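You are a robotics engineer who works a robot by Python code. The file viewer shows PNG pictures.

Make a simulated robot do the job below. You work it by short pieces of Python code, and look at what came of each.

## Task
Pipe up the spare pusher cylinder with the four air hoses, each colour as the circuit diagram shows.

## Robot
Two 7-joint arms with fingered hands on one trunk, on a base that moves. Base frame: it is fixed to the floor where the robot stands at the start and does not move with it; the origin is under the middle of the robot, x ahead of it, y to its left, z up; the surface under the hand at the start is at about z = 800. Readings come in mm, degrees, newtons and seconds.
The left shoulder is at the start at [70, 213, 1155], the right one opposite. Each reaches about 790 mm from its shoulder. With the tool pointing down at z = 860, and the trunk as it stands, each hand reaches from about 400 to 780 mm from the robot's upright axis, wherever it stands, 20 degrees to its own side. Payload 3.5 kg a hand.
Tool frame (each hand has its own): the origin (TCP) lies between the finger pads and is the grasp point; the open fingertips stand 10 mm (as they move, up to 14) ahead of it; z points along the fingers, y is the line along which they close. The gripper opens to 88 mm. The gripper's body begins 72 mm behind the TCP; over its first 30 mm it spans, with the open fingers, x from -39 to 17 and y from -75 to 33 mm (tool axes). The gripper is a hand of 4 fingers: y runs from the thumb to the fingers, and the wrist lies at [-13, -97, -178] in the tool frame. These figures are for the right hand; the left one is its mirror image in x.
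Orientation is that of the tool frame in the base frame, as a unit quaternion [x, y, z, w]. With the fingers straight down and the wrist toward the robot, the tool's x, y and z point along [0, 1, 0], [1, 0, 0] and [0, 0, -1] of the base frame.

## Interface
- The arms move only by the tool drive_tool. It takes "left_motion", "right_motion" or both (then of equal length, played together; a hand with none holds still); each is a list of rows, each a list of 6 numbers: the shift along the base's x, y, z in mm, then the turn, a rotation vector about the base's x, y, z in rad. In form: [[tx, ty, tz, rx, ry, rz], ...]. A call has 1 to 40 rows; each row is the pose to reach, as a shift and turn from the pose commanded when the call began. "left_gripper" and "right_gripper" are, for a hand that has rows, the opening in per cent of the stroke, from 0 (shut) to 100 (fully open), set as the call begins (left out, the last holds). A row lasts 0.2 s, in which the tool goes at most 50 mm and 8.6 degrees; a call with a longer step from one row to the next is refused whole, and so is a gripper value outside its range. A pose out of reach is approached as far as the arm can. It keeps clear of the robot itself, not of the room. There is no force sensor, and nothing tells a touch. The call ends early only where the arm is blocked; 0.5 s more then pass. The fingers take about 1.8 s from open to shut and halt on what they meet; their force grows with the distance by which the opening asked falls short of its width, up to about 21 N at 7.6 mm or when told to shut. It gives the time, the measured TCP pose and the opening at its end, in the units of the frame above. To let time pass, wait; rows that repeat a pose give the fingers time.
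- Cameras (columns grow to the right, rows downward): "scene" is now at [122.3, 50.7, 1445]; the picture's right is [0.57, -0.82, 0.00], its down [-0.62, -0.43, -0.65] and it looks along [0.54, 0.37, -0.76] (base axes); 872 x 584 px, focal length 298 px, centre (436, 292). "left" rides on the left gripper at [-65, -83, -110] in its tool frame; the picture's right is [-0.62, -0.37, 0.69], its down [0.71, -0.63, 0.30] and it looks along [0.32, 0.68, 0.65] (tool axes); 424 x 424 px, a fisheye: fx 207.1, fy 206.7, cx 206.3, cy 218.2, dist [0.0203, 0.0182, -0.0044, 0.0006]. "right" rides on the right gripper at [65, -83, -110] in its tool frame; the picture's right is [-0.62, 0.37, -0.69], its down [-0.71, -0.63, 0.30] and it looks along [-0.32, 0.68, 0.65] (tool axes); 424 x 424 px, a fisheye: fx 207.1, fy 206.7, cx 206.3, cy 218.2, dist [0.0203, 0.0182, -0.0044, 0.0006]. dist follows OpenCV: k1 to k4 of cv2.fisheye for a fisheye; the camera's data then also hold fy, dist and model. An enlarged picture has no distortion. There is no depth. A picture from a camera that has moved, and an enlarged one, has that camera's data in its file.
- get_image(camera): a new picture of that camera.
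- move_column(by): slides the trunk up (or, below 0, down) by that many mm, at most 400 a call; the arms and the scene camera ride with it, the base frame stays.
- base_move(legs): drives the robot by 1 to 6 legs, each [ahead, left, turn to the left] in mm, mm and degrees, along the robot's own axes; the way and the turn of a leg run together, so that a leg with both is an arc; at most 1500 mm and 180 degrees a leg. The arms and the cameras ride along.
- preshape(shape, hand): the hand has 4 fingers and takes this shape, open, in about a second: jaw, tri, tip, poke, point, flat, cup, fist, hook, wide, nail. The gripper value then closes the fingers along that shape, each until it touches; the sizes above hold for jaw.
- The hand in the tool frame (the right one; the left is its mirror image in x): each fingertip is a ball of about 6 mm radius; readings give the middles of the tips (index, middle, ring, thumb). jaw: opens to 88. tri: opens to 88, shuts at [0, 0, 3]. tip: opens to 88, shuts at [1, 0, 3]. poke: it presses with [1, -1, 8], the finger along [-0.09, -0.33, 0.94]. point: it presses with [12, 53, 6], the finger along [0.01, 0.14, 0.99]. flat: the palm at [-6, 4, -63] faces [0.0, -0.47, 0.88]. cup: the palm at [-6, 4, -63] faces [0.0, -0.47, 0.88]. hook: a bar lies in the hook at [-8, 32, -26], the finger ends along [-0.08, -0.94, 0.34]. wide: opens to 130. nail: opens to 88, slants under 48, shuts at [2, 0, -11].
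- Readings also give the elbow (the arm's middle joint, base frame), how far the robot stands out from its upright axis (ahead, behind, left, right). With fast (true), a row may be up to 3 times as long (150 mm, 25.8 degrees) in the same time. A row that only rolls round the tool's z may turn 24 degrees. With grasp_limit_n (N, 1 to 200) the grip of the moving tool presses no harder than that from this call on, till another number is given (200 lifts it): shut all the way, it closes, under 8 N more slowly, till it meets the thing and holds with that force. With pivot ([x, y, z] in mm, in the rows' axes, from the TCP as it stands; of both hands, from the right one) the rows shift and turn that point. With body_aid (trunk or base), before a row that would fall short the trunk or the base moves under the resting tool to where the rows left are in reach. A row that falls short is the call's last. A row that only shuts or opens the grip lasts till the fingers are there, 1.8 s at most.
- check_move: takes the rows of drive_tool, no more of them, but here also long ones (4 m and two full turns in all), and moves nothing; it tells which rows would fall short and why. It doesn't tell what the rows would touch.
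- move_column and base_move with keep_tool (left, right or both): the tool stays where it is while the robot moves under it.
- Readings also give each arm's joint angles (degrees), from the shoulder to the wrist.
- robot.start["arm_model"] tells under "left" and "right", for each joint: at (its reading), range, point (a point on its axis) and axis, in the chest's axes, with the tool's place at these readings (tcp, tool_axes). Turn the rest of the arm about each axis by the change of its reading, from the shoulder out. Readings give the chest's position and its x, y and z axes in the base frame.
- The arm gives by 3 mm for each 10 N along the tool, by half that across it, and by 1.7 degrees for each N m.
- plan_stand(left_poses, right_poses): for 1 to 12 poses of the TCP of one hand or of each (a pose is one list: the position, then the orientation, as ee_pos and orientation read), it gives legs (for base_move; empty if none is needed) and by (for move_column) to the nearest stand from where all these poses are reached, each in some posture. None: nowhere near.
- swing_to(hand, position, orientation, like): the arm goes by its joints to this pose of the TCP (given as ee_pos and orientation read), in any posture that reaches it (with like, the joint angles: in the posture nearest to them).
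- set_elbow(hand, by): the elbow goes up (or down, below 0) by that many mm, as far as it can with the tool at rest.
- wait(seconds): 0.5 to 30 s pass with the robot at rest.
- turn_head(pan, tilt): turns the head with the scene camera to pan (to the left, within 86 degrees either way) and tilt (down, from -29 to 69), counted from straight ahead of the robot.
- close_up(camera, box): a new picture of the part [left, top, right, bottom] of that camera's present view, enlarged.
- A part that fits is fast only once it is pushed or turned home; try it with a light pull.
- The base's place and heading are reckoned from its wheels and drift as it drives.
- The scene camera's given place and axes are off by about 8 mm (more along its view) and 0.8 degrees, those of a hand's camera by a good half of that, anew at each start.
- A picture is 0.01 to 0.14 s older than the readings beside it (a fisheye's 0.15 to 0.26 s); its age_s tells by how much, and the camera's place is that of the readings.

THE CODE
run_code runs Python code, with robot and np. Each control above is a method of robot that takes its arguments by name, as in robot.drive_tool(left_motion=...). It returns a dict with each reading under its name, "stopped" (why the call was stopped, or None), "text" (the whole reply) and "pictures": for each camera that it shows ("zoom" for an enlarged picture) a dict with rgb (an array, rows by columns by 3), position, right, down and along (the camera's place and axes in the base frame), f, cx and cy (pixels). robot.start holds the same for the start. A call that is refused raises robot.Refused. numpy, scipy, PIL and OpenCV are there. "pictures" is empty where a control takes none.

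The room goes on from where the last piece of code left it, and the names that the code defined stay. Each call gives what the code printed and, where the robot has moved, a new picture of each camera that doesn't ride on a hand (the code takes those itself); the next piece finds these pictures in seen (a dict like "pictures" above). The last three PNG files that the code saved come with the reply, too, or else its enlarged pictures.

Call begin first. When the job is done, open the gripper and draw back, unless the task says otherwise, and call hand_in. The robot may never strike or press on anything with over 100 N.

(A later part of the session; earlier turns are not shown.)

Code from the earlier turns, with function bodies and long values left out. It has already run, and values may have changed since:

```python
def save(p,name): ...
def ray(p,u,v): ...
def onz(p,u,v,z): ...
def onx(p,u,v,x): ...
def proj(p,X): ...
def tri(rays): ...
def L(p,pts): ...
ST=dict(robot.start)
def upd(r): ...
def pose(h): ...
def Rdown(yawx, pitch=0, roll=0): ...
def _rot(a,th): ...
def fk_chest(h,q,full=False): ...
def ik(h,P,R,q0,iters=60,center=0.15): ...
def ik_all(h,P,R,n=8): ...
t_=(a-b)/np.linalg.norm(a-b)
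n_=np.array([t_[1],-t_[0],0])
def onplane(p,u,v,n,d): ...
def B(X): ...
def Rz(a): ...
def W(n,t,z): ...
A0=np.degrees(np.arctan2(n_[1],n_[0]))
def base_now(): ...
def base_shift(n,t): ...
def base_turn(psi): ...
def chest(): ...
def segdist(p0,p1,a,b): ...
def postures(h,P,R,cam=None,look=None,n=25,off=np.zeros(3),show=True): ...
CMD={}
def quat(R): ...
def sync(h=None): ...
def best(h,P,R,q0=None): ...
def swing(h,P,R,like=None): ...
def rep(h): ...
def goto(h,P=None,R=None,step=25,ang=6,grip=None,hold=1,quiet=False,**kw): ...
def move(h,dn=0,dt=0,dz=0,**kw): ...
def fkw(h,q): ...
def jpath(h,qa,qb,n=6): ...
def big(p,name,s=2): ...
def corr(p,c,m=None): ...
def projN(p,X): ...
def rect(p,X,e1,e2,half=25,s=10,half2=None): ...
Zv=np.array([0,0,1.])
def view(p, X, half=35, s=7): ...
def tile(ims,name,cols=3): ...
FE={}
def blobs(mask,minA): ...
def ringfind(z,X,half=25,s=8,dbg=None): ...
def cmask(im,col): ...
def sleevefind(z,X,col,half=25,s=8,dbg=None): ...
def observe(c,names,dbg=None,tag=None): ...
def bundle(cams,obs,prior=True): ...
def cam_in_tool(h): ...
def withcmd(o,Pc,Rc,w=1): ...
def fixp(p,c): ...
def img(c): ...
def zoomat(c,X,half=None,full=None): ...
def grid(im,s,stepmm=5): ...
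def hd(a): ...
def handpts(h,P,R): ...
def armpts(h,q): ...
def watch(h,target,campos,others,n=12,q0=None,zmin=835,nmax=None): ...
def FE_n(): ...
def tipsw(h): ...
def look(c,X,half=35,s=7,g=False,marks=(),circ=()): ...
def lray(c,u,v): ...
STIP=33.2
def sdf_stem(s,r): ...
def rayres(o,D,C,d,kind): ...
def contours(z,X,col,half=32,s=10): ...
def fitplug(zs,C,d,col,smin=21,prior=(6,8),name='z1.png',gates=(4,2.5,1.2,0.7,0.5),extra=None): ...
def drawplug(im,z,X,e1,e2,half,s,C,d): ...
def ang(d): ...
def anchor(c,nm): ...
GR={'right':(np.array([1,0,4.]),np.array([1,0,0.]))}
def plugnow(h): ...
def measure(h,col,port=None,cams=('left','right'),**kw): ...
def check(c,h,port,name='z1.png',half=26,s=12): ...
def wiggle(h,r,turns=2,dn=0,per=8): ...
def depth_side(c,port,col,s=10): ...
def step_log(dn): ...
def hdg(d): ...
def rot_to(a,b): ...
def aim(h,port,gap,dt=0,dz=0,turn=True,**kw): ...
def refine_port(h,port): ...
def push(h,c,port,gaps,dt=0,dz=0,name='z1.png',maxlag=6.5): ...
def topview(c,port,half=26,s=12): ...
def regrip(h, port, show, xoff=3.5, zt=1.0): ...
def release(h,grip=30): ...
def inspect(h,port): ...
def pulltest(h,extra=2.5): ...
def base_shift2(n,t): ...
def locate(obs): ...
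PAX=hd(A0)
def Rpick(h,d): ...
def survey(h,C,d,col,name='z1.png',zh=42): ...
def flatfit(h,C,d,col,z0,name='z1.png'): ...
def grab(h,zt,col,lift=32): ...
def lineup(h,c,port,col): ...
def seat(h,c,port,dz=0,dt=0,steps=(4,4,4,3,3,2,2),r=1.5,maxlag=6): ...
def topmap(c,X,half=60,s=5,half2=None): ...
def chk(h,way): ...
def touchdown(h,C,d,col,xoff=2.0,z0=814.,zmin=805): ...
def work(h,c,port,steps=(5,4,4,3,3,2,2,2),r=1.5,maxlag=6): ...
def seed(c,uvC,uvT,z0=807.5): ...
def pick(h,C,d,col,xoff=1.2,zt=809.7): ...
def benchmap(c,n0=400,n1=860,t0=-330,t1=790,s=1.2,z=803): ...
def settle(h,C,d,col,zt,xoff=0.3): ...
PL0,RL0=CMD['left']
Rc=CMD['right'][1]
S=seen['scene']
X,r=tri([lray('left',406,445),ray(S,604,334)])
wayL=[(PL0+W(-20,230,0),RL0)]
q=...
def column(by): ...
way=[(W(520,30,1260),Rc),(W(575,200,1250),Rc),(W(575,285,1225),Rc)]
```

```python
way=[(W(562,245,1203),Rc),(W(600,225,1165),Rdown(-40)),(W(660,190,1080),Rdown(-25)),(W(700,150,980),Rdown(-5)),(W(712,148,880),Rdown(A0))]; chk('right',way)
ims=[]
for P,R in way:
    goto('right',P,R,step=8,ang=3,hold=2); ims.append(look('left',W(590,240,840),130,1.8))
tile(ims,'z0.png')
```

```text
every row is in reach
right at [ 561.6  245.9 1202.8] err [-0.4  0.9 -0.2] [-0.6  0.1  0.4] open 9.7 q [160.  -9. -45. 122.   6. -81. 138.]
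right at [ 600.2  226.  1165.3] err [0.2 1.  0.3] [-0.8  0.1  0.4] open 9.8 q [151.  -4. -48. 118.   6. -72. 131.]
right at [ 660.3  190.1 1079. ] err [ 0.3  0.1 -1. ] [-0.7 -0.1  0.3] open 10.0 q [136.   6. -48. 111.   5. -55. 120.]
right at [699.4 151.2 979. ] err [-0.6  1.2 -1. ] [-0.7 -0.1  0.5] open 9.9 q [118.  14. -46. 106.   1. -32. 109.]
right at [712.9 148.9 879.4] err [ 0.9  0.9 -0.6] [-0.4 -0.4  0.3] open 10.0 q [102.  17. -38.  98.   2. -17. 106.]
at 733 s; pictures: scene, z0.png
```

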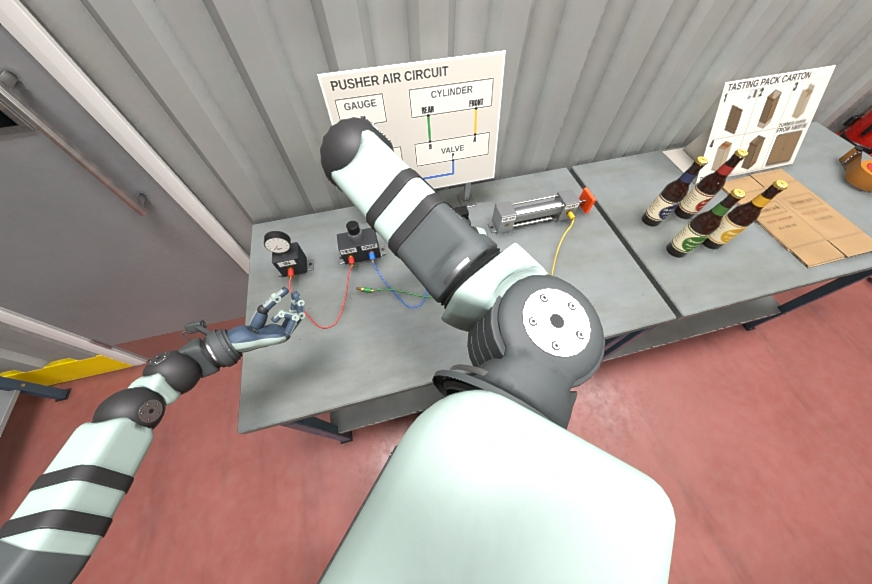

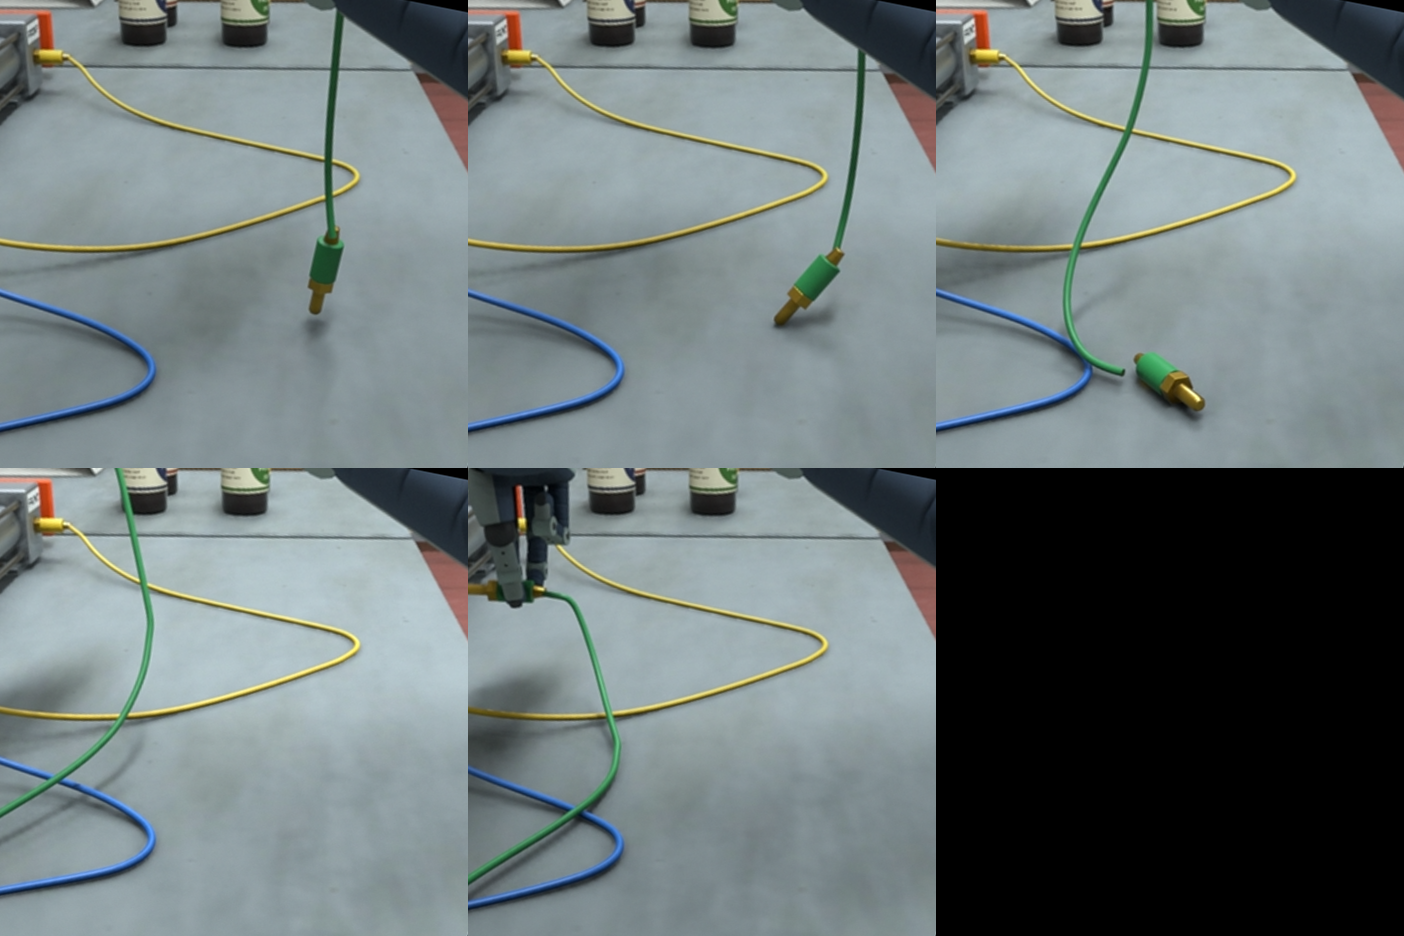

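```python
S=img('scene'); Cf=onz(S,366,290,807); print(B(Cf))
tile([look('scene',Cf,60,5),look('left',Cf,60,5)],'z0.png')
a=robot.close_up(camera='scene',box=[320,230,470,330])['pictures']['zoom']; save(a,'z1.png')
```

```text
[694.22 460.34 807.  ]
at 737 s; pictures: z0.png, z1.png
```

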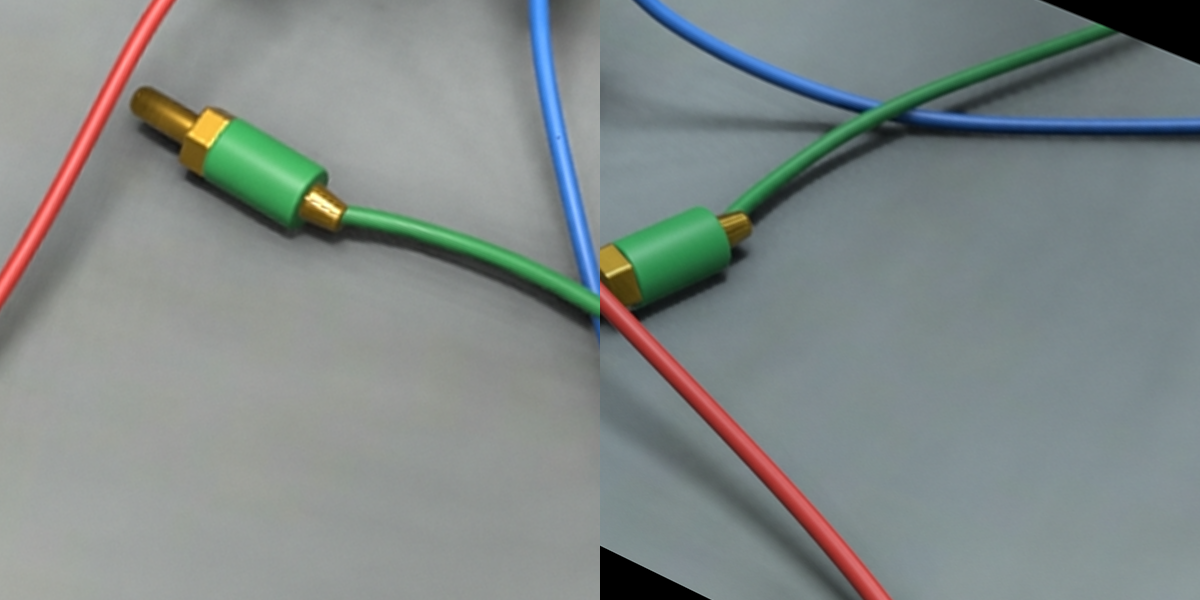

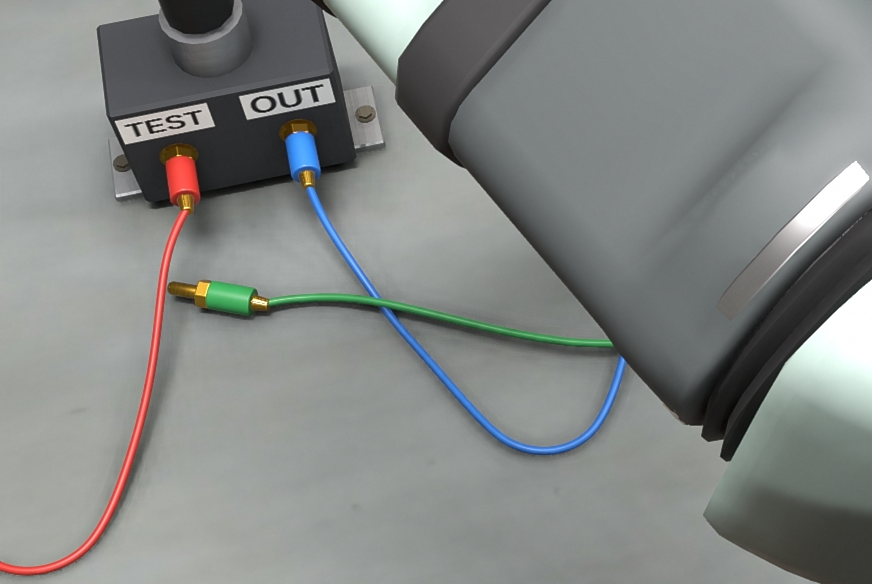

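```python
move('right',dz=110,step=25,hold=0,quiet=True) if False else None
upd(robot.move_column(by=-110,keep_tool='right')); CMD['left']=(CMD['left'][0]-110*Zv,CMD['left'][1]); rep('left'); rep('right')
for h in CMD: CMD[h]=(pose(h)[0],CMD[h][1])
oth=[];qr=np.array(ST['right_joint angles'])
for Pq,Rq in((FE['B']-18*n_,Rdown(A0)),(FE['B']-105*n_,Rdown(A0))):
    q,e,m=best('right',Pq,Rq,qr); print(q.round(),e,m); oth+=armpts('right',q)
qs=watch('left',FE['B']-25*n_,W(620,440,930),oth,n=1,q0=np.array([59,-14,86,67,15,-22,88.]),zmin=865)
goto('left',*fkw('left',qs[0])[:2],step=20,hold=3)
f=img('right'); big(f,'z0.png'); print(proj(f,FE['B'])*2)
```

```text
left at [577.9 567.4 952.4] err [0.7 1.1 0.8] [-0.1  0.   0.2] open 6.1 q [ 73.  12.  84.  68.  14. -50.  94.]
right at [713.5 150.  880.2] err [1.5 2.  0.2] [-0.4 -0.4  0.3] open 9.6 q [118.  10. -50. 109.  -1. -22.  98.]
[109.  23. -41.  81.   6. -35.  95.] 3.06111178766429e-13 46.11467646573982
[118.  19. -38. 105.  13. -20.  95.] 3.457650183405701e-13 39.03849052897685
2.1 [ 62. -12.  87.  73.  18. -14.  89.] cam [583. 474. 935.] tcp [595. 322. 937.] elbow [ 261.  671. 1020.] dir [ 0.43 -0.18  0.88]
left at [595.6 321.2 935.6] err [ 0.2 -0.7 -1.6] [-0.1 -0.2  0.2] open 6.1 q [ 66. -13.  81.  74.  10. -15.  94.]
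[170.21 336.52]
at 746 s; pictures: scene, z0.png
```

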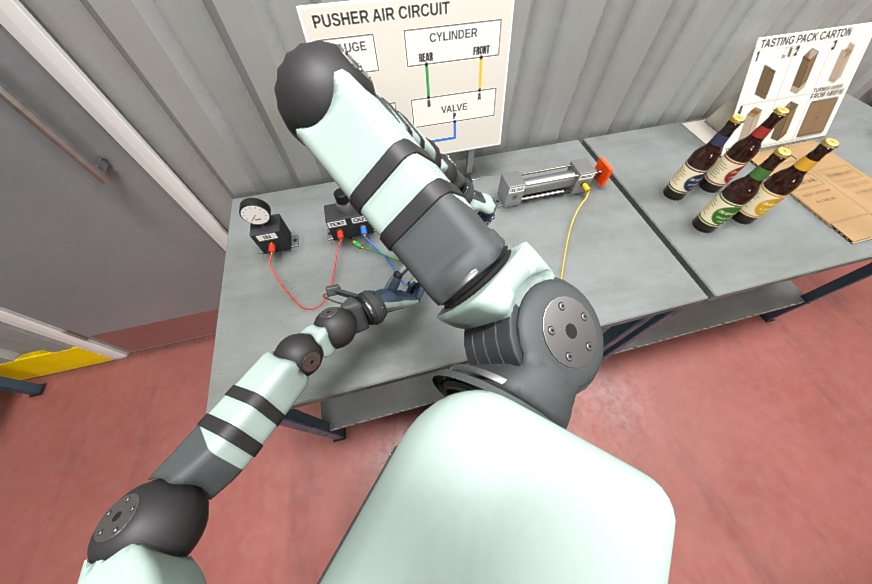

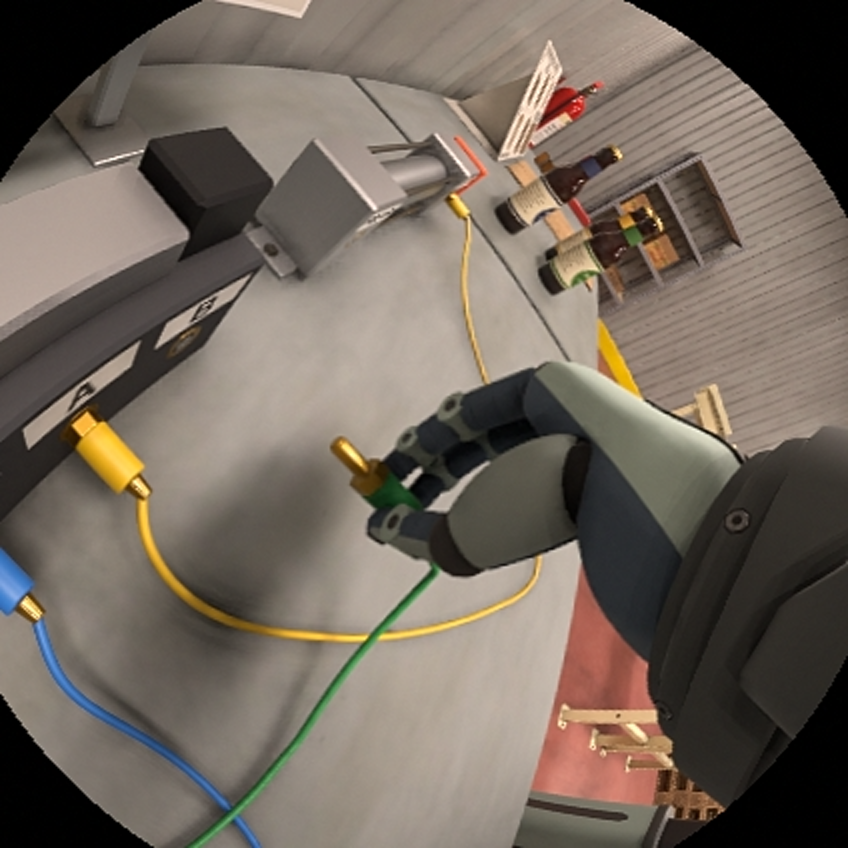

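```python
FE['B']=onz(f,184/2-.25,342/2-.25,839.5); print(B(FE['B']))
OBS=[]; dbg=[]; print(observe('right',['B'],dbg,0)); tB=B(FE['B'])[1]
for k,(n,t,z,yw) in enumerate([(700,tB-15,850,30),(712,tB,845,10)]):
    goto('right',W(n,t,z),Rdown(yw),step=12,ang=4,hold=3); print('   ',observe('right',['B'],dbg,k+1))
locate(OBS); FE['B'][2]=839.3; refine_port('right','B')
anchor('left','B')
GR['right']=(np.array([0.5,-0.5,2.5]),np.array([1.,0,0]))
C,d=plugnow('right'); tile([look('left',C+12*d,32,10,marks=[C,C+STIP*d]),look('right',C+12*d,32,10,marks=[C,C+STIP*d])],'z0.png'); print(ST['right_fingertips'])
tile([look('left',FE['B'],40,8,marks=[FE['B']])],'z1.png')
```

```text
[815.21 145.13 839.5 ]
['B']
right at [699.1 129.  850.1] err [-0.9 -1.2  0.1] [-0.3 -0.3  0.6] open 9.7 q [114.  12. -50. 118.  -4.   2.  83.]
    ['B']
right at [710.8 144.  845.2] err [-1.2 -1.2  0.2] [-0.7 -0.1  0.3] open 9.7 q [113.  13. -46. 107.   0. -19. 100.]
    ['B']
B [814.56 145.45 841.43] [0.8 0.4 0.5]
port [814.56 145.45 839.3 ] -> [815.44 143.12 839.3 ]
anchor left B [-0.    0.83  0.94]
[[5.3, 10.5, 3.2], [-10.1, 9.8, 1.6], [-21.2, -2.9, -54.6], [-1.0, -11.2, 2.5]]
at 749 s; pictures: scene, z0.png, z1.png
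```

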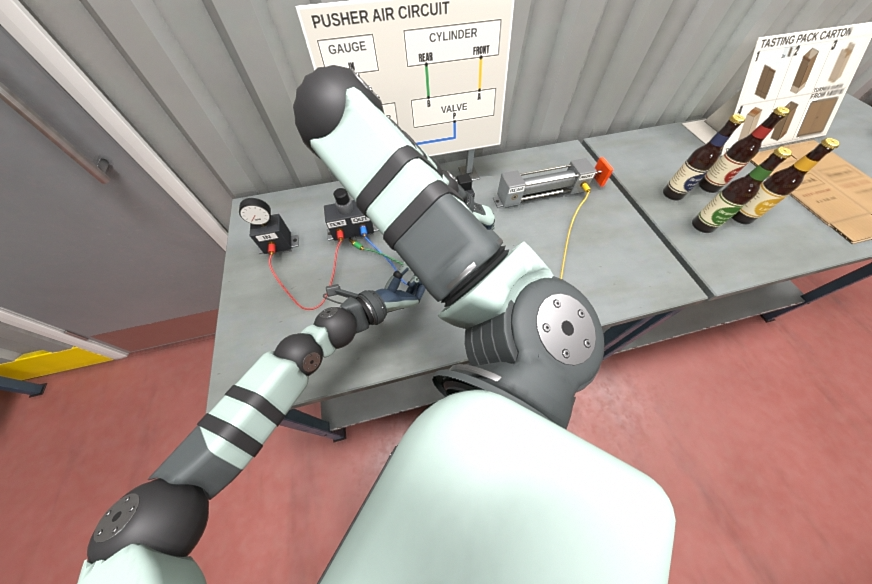

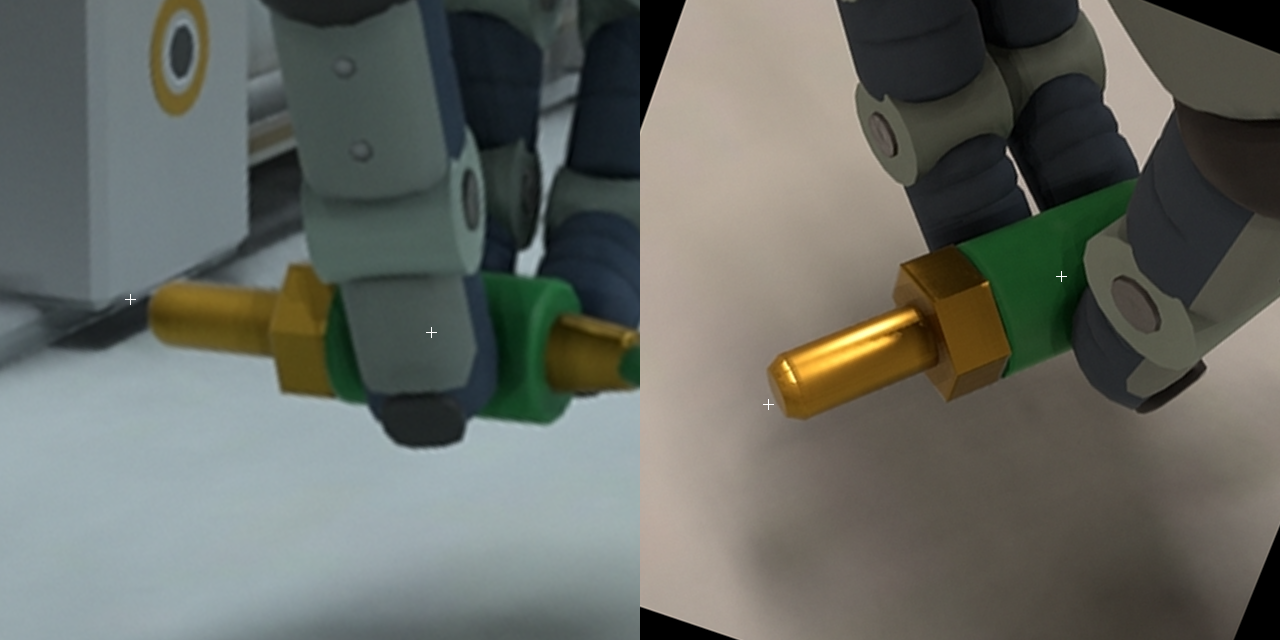

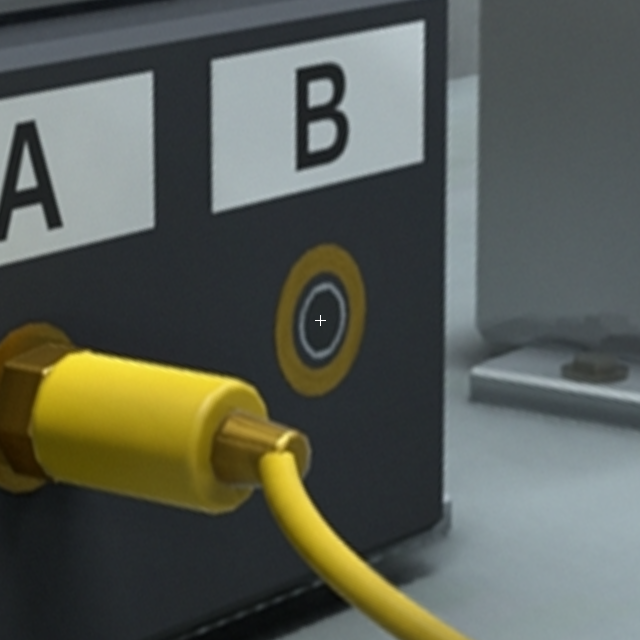

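```python
FE['B'][2]=840.2; GR['right']=(np.array([-1,0,3.]),np.array([1.,0,0]))
lineup('right','left','B','g')
```

```text
port [815.44 143.12 840.2 ] -> [815.31 144.33 840.2 ]
anchor left B [ 0.   -1.   -0.82]
in hand [-1.07 -1.05  2.1 ] [1.   0.07 0.03] dir (np.float64(-3.8), np.float64(-1.6)) tip-port [-70.03  -2.36  -0.02]
anchor left B [-0.    0.2  -0.11]
in hand [-1.67 -1.52  1.75] [ 1.   -0.01  0.02] dir (np.float64(4.2), np.float64(0.5)) tip-port [-24.73   2.84   0.6 ]
right at [780.1 141.  841.4] err [-0.6 -1.9 -0.6] [-0.3 -0.4  0.5] open 9.8 q [110.  19. -46.  89.   1. -29.  99.]
at 753 s; pictures: scene, z0.png, z1.png
```

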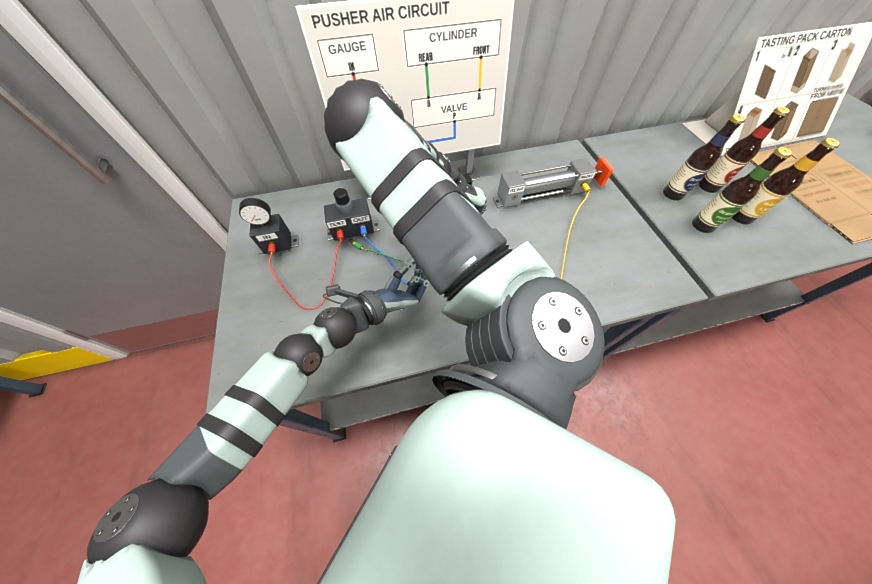

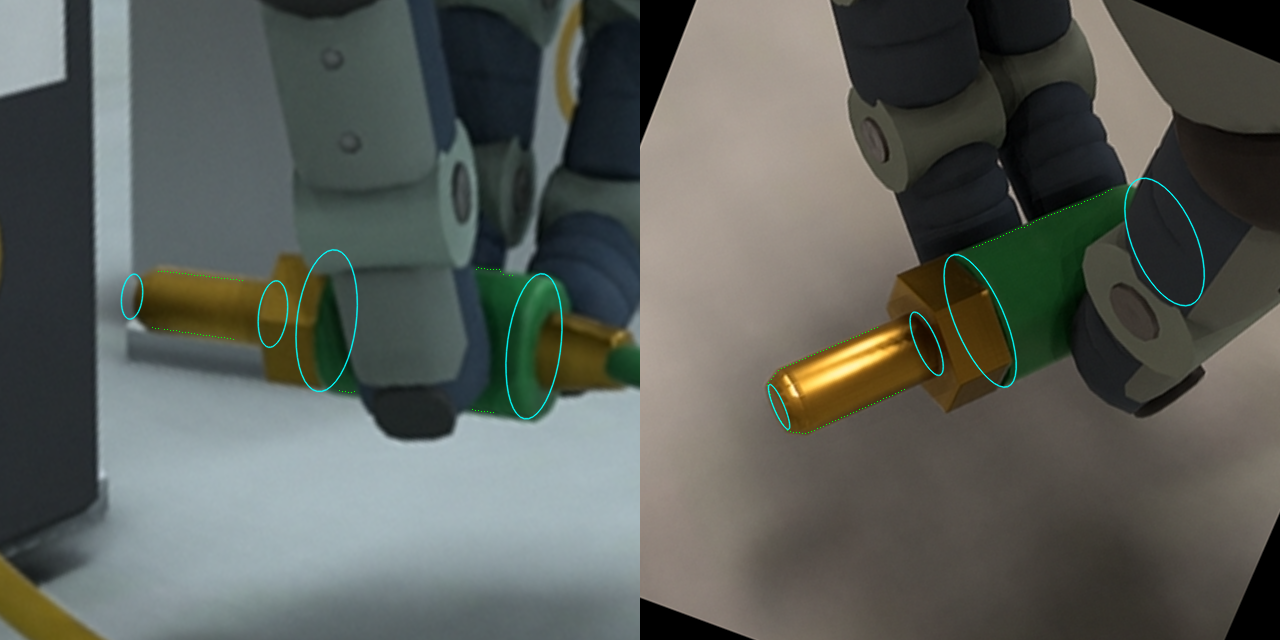

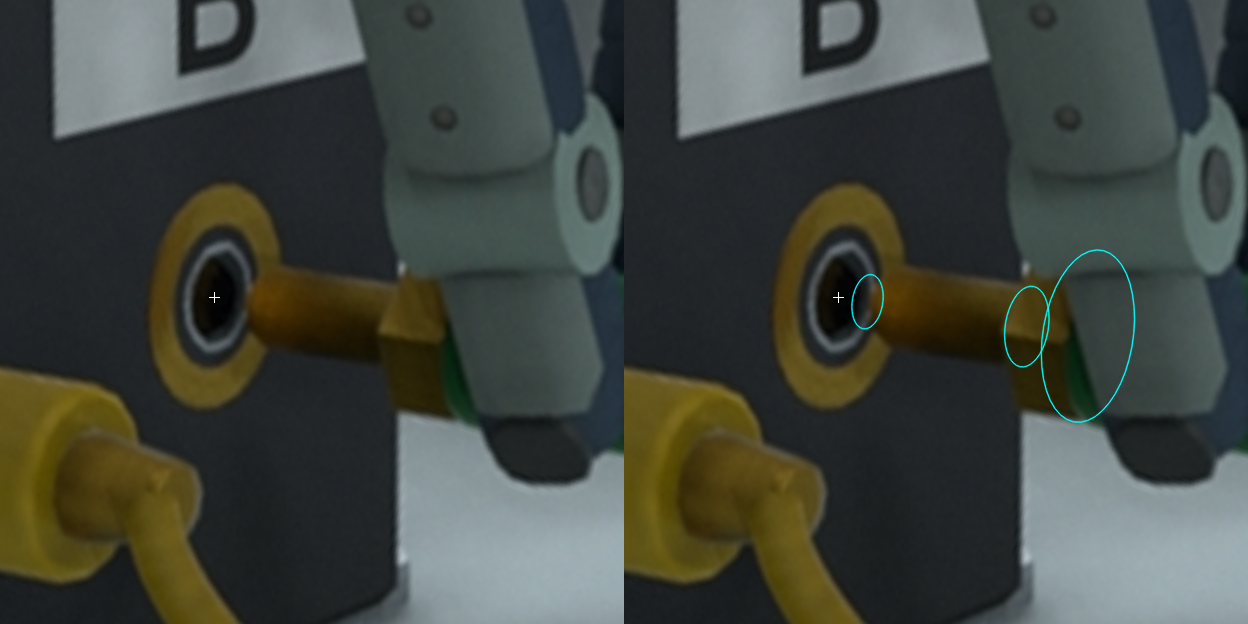

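```python
aim('right','B',0.5,dt=1.3,dz=0.3,turn=False,step=1.5,hold=3); a=check('left','right','B',None)[0]
aim('right','B',-4,dt=1.3,dz=0.3,turn=False,step=1.5,hold=3); b=check('left','right','B',None)[0]; tile([a,b],'z1.png')
```

```text
right at [782.6 142.9 841. ] err [-0.6 -1.3 -1.3] [-0.3 -0.4  0.5] open 9.8 q [109.  19. -45.  89.   1. -29.  99.]
right at [785.9 143.9 840.5] err [-1.8 -0.2 -1.8] [-0.3 -0.5  0.6] open 9.5 q [109.  20. -45.  88.   1. -30.  99.]
at 755 s; pictures: scene, z1.png
```

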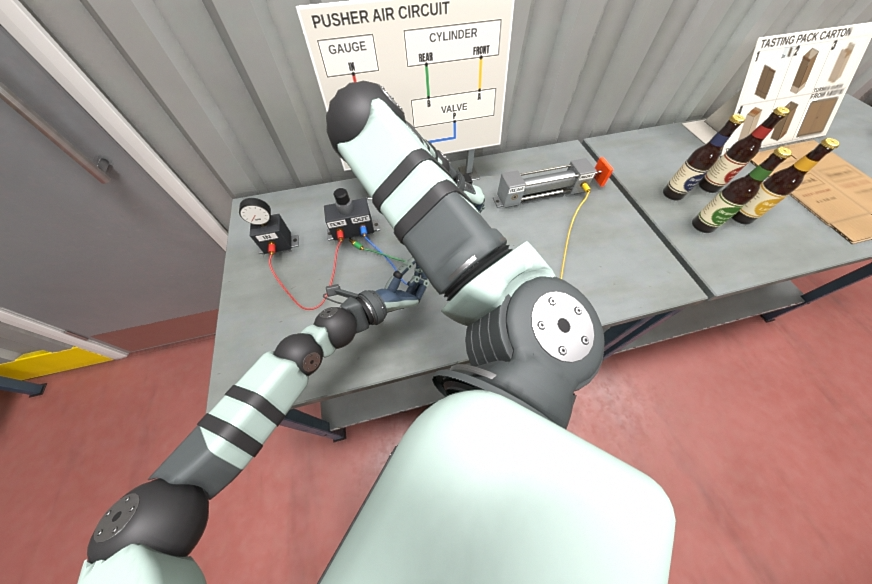

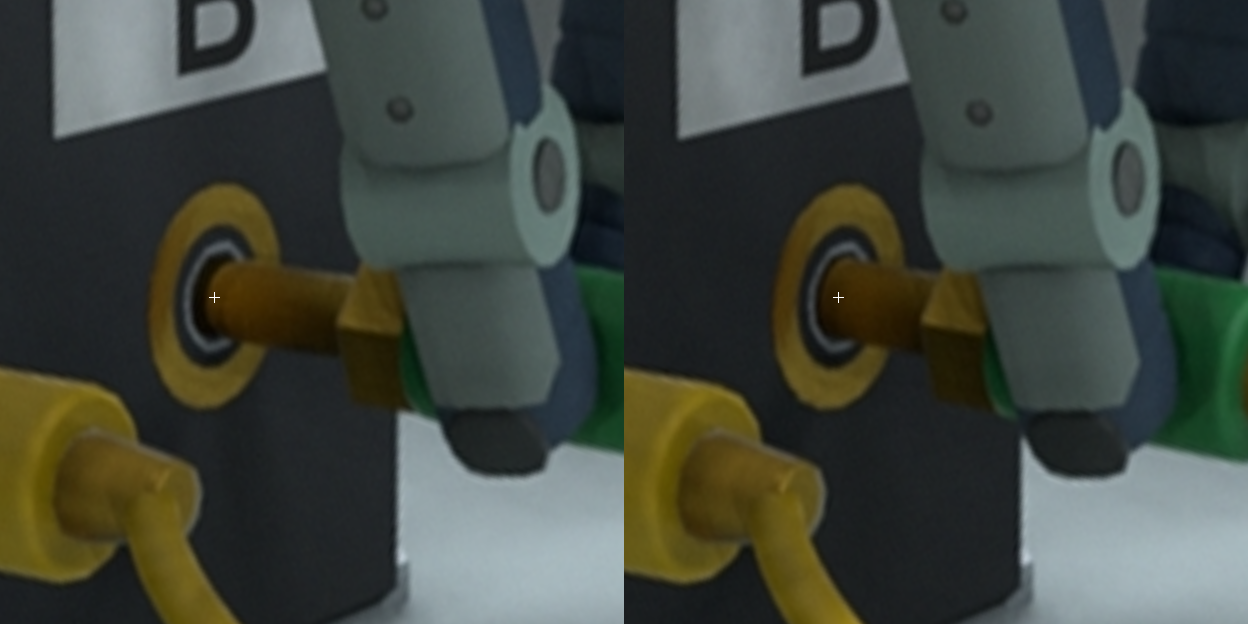

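```python
move('right',dz=0.8,dt=0.5,hold=0,quiet=True); work('right','left','B',steps=(4,4,3,3,2,2,1.5,1.5),r=2.1,maxlag=6.8)
```

```text
right at [787.9 143.4 841.7] err [-3.8 -1.2 -1.4] [-0.4 -0.2  0.1] open 9.5 q [109.  20. -45.  86.   1. -31.  99.]
right at [791.7 143.8 842.9] err [-4.  -0.8 -0.2] [-0.4 -0.   0.1] open 9.5 q [109.  20. -45.  85.   1. -32.  99.]
right at [793.6 142.2 841.4] err [-5.2 -2.4 -1.7] [-0.4  0.1  0.2] open 10.0 q [108.  20. -46.  84.  -1. -33. 100.]
right at [794.4 143.8 842.2] err [-7.4 -0.8 -0.9] [-0.4  0.2  0.2] open 9.9 q [108.  20. -46.  84.  -1. -33. 100.]
[[5.9, 9.2, 2.3], [-6.1, 9.0, 3.0], [-21.2, -2.9, -54.6], [-0.7, -12.1, 1.6]]
at 765 s; pictures: scene, z1.png
```

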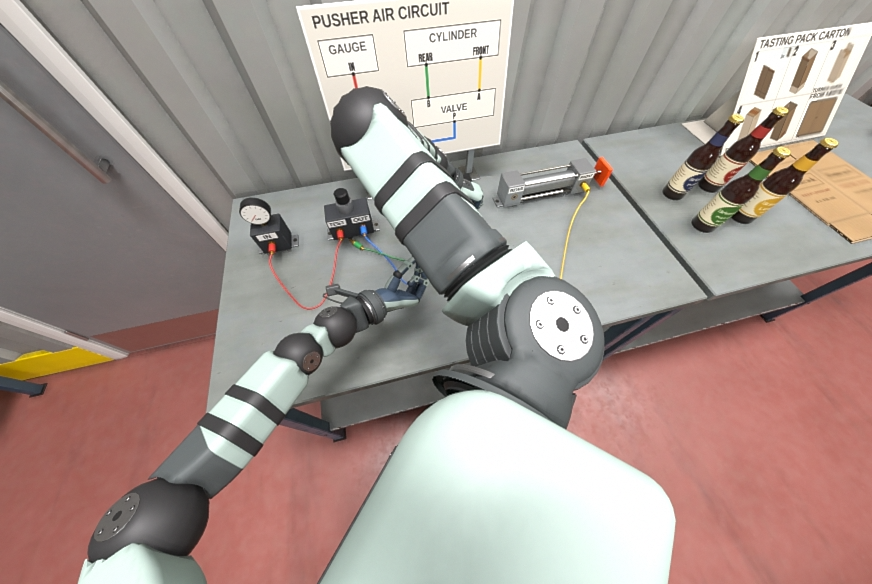

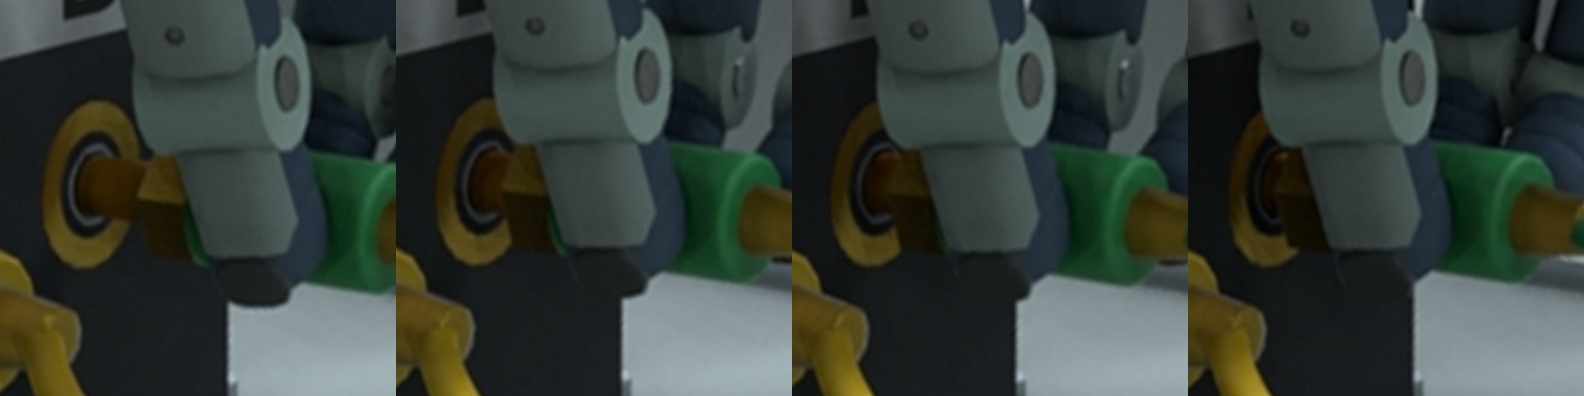

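```python
move('right',dz=0.3,dt=0.5,hold=0,quiet=True); work('right','left','B',steps=(0,0.5,1,1),r=2.5,maxlag=7.8)
```

```text
right at [796.1 143.9 843.6] err [-5.6 -1.2  0.2] [-0.3 -0.2  0.3] open 9.3 q [108.  20. -46.  83.  -1. -33. 100.]
right at [797.5 144.8 842.5] err [-4.8 -0.3 -0.9] [-0.3 -0.2  0.5] open 9.5 q [108.  20. -46.  83.  -0. -33.  99.]
right at [798.  144.6 842.9] err [-5.3 -0.5 -0.5] [-0.3 -0.2  0.5] open 10.2 q [108.  21. -46.  83.  -0. -33.  99.]
right at [798.4 144.5 843.3] err [-5.8 -0.6 -0.1] [-0.3 -0.2  0.3] open 9.5 q [108.  21. -45.  83.  -0. -34.  99.]
[[5.6, 10.4, 3.0], [-8.2, 9.3, 2.4], [-21.2, -2.9, -54.6], [-0.8, -10.9, 2.1]]
at 775 s; pictures: scene, z1.png
```

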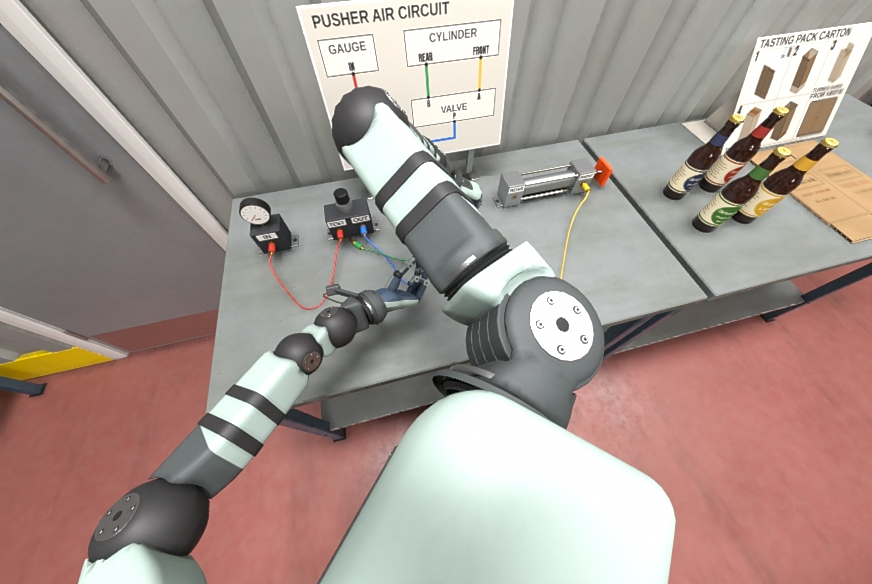

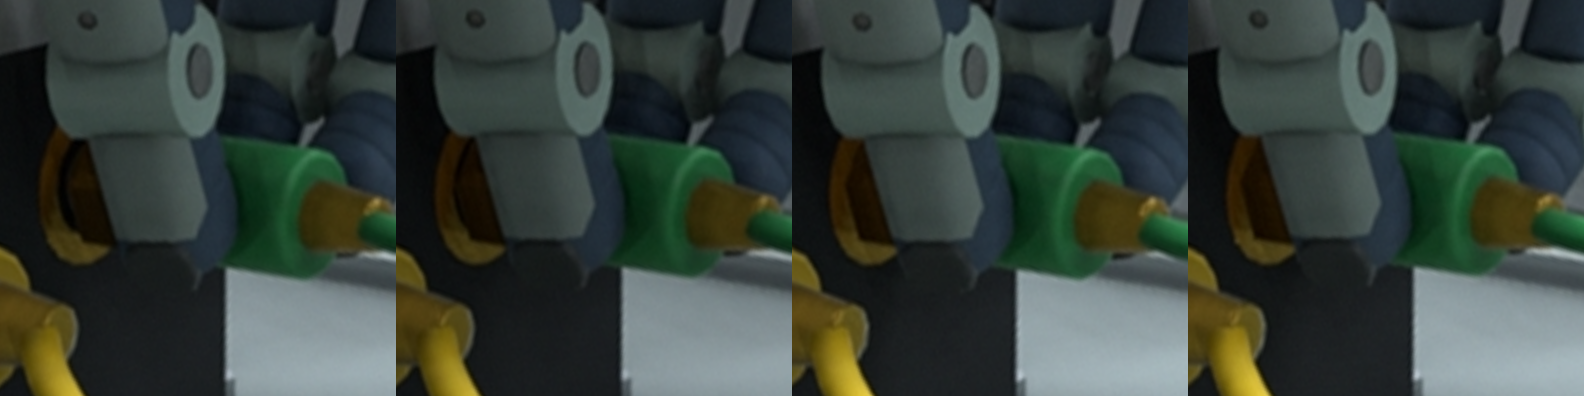

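```python
wiggle('right',1.5,dn=1,turns=1)
pulltest('right',2)
release('right',27); tile([inspect('right','B'),look('left',FE['B']-14*PAX,22,8)],'z0.png')
goto('right',W(700,120,930),hold=1,quiet=True)
goto('left',CMD['left'][0]+W(-40,330,20),step=20,hold=2)
a=robot.close_up(camera='scene',box=[310,195,490,315])['pictures']['zoom']; save(a,'z1.png'); ZG=corr(a,'scene')
```

```text
right at [799.8 143.8 842.1] err [-5.4 -1.3 -1.3] [-0.4  0.1  0.2] open 9.5 q [108.  21. -45.  82.  -0. -34.  99.]
right at [797.5 144.9 842.6] err [ 0.7 -0.2 -0.8] [-0.3 -0.4  0.7] open 9.5 q [108.  20. -46.  84.   0. -32.  99.]
left at [555.7 649.8 955.9] err [ 0.2 -2.1 -1.3] [ 0.  -0.2  0.4] open 6.1 q [ 78.  19.  80.  67.  14. -56.  92.]
at 790 s; pictures: scene, z0.png, z1.png
```

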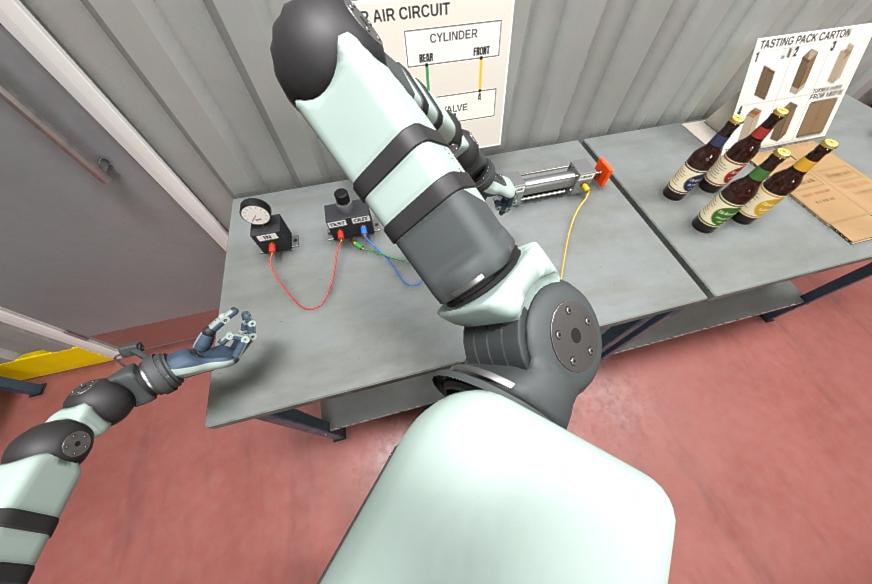

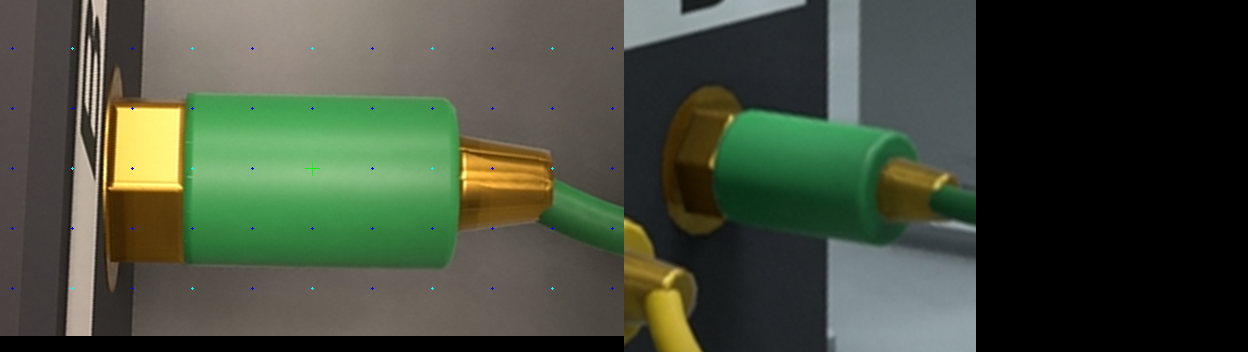

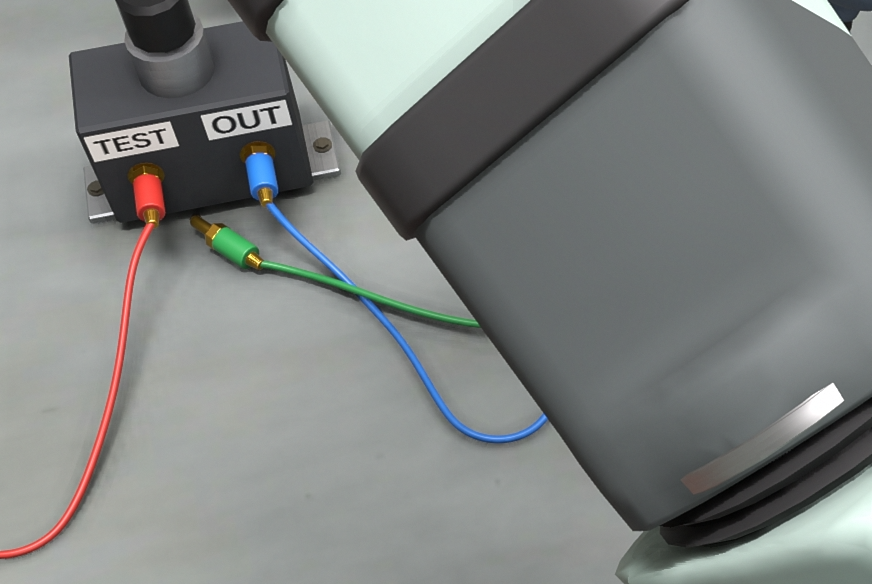

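```python
print(B(onz(ZG,233,247,807)),B(onz(ZG,195,218,807)))
way=[(W(720,330,930),Rdown(40))]; chk('right',way)
goto('right',*way[0],hold=3); f=img('right'); big(f,'z0.png')
im=benchmap('right',n0=560,n1=840,t0=100,t1=540,s=2.5,z=806); tile([im],'z1.png')
```

```text
[765.53 449.19 807.  ] [791.24 466.89 807.  ]
every row is in reach
right at [718.4 329.9 928.7] err [-1.6 -0.1 -1.3] [-0.4 -0.4  0.1] open 26.0 q [128. -14. -37. 114.   1. -23.  89.]
at 793 s; pictures: scene, z0.png, z1.png
```

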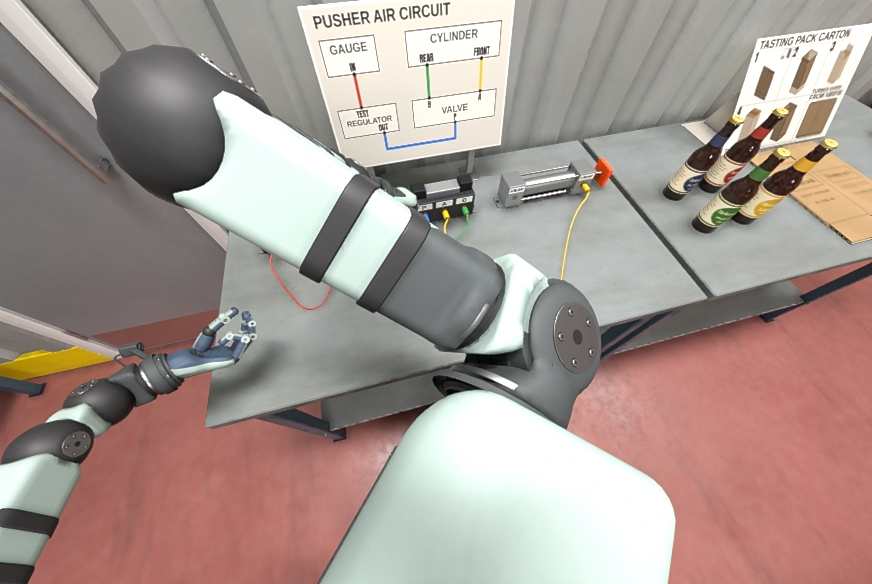

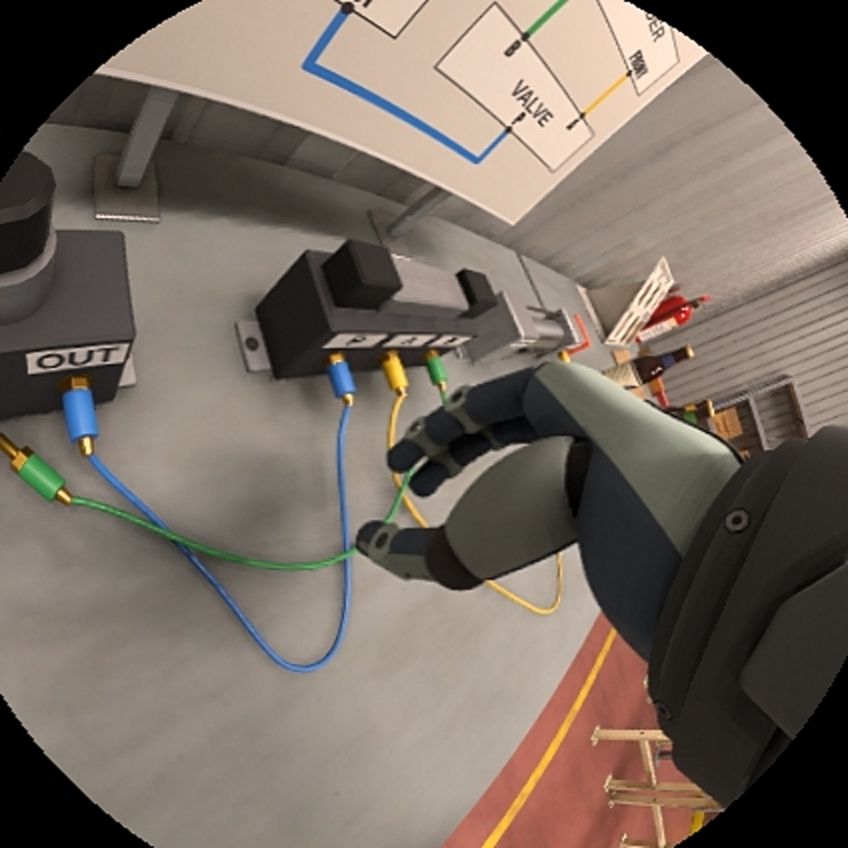

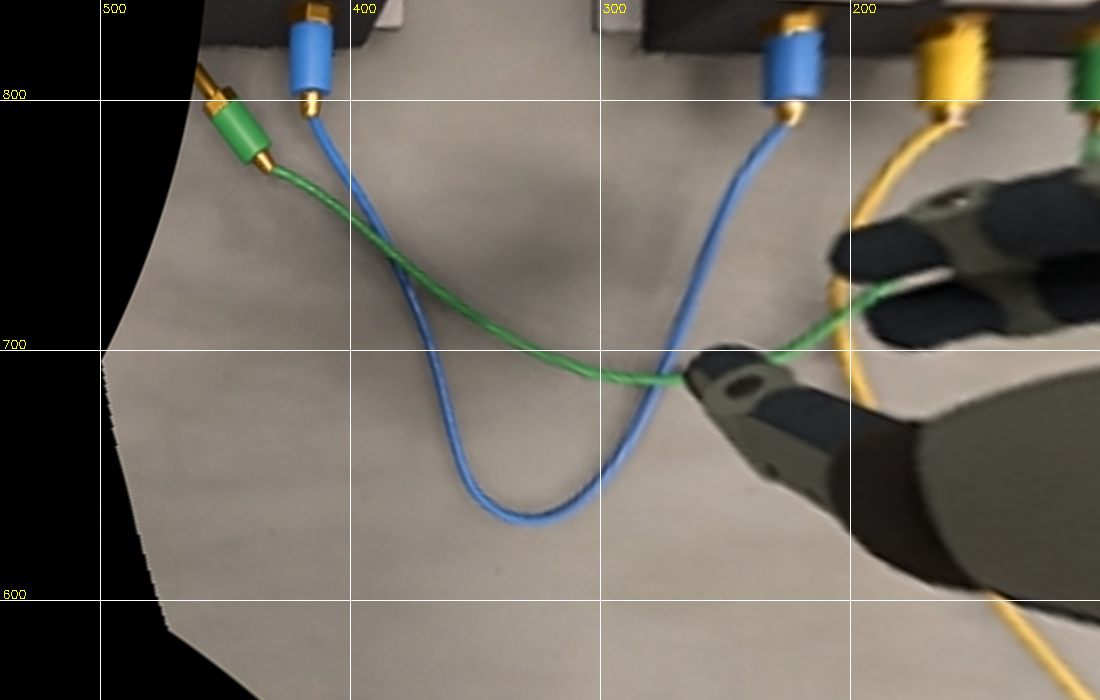

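```python
print({k:np.round(B(v),1) for k,v in FE.items()})
print(B(pose('right')[0]), B(pose('left')[0]))
p=img('right'); big(p,'r.png')
p=img('left'); big(p,'l.png')
p=img('scene'); big(p,'s.png')
```

```text
{'IN': array([822.2, 657. , 840.4]), 'TEST': array([821.3, 487.3, 840. ]), 'OUT': array([820.3, 423.3, 840.3]), 'r2': array([733.3, 565. , 810.1]), 'r1': array([701. , 585.8, 810.1]), 'g2': array([546. , 527. , 807.5]), 'g1': array([508. , 537. , 807.5]), 'P': array([819.4, 257.6, 839.6]), 'A': array([818.8, 202.6, 839.5]), 'B': array([815.3, 144.3, 840.2]), 'b2': array([610.1, 151.1, 807.4]), 'b1': array([572.1, 145.5, 806.9]), 'y2': array([506.7, 112.2, 809. ]), 'y1': array([468.2, 120.7, 809. ]), 'FRONT': array([ 817.8, -216.4,  838.7])}
[718.39 329.89 928.7 ] [555.25 650.18 955.9 ]
at 793 s; pictures: r.png, l.png, s.png
```

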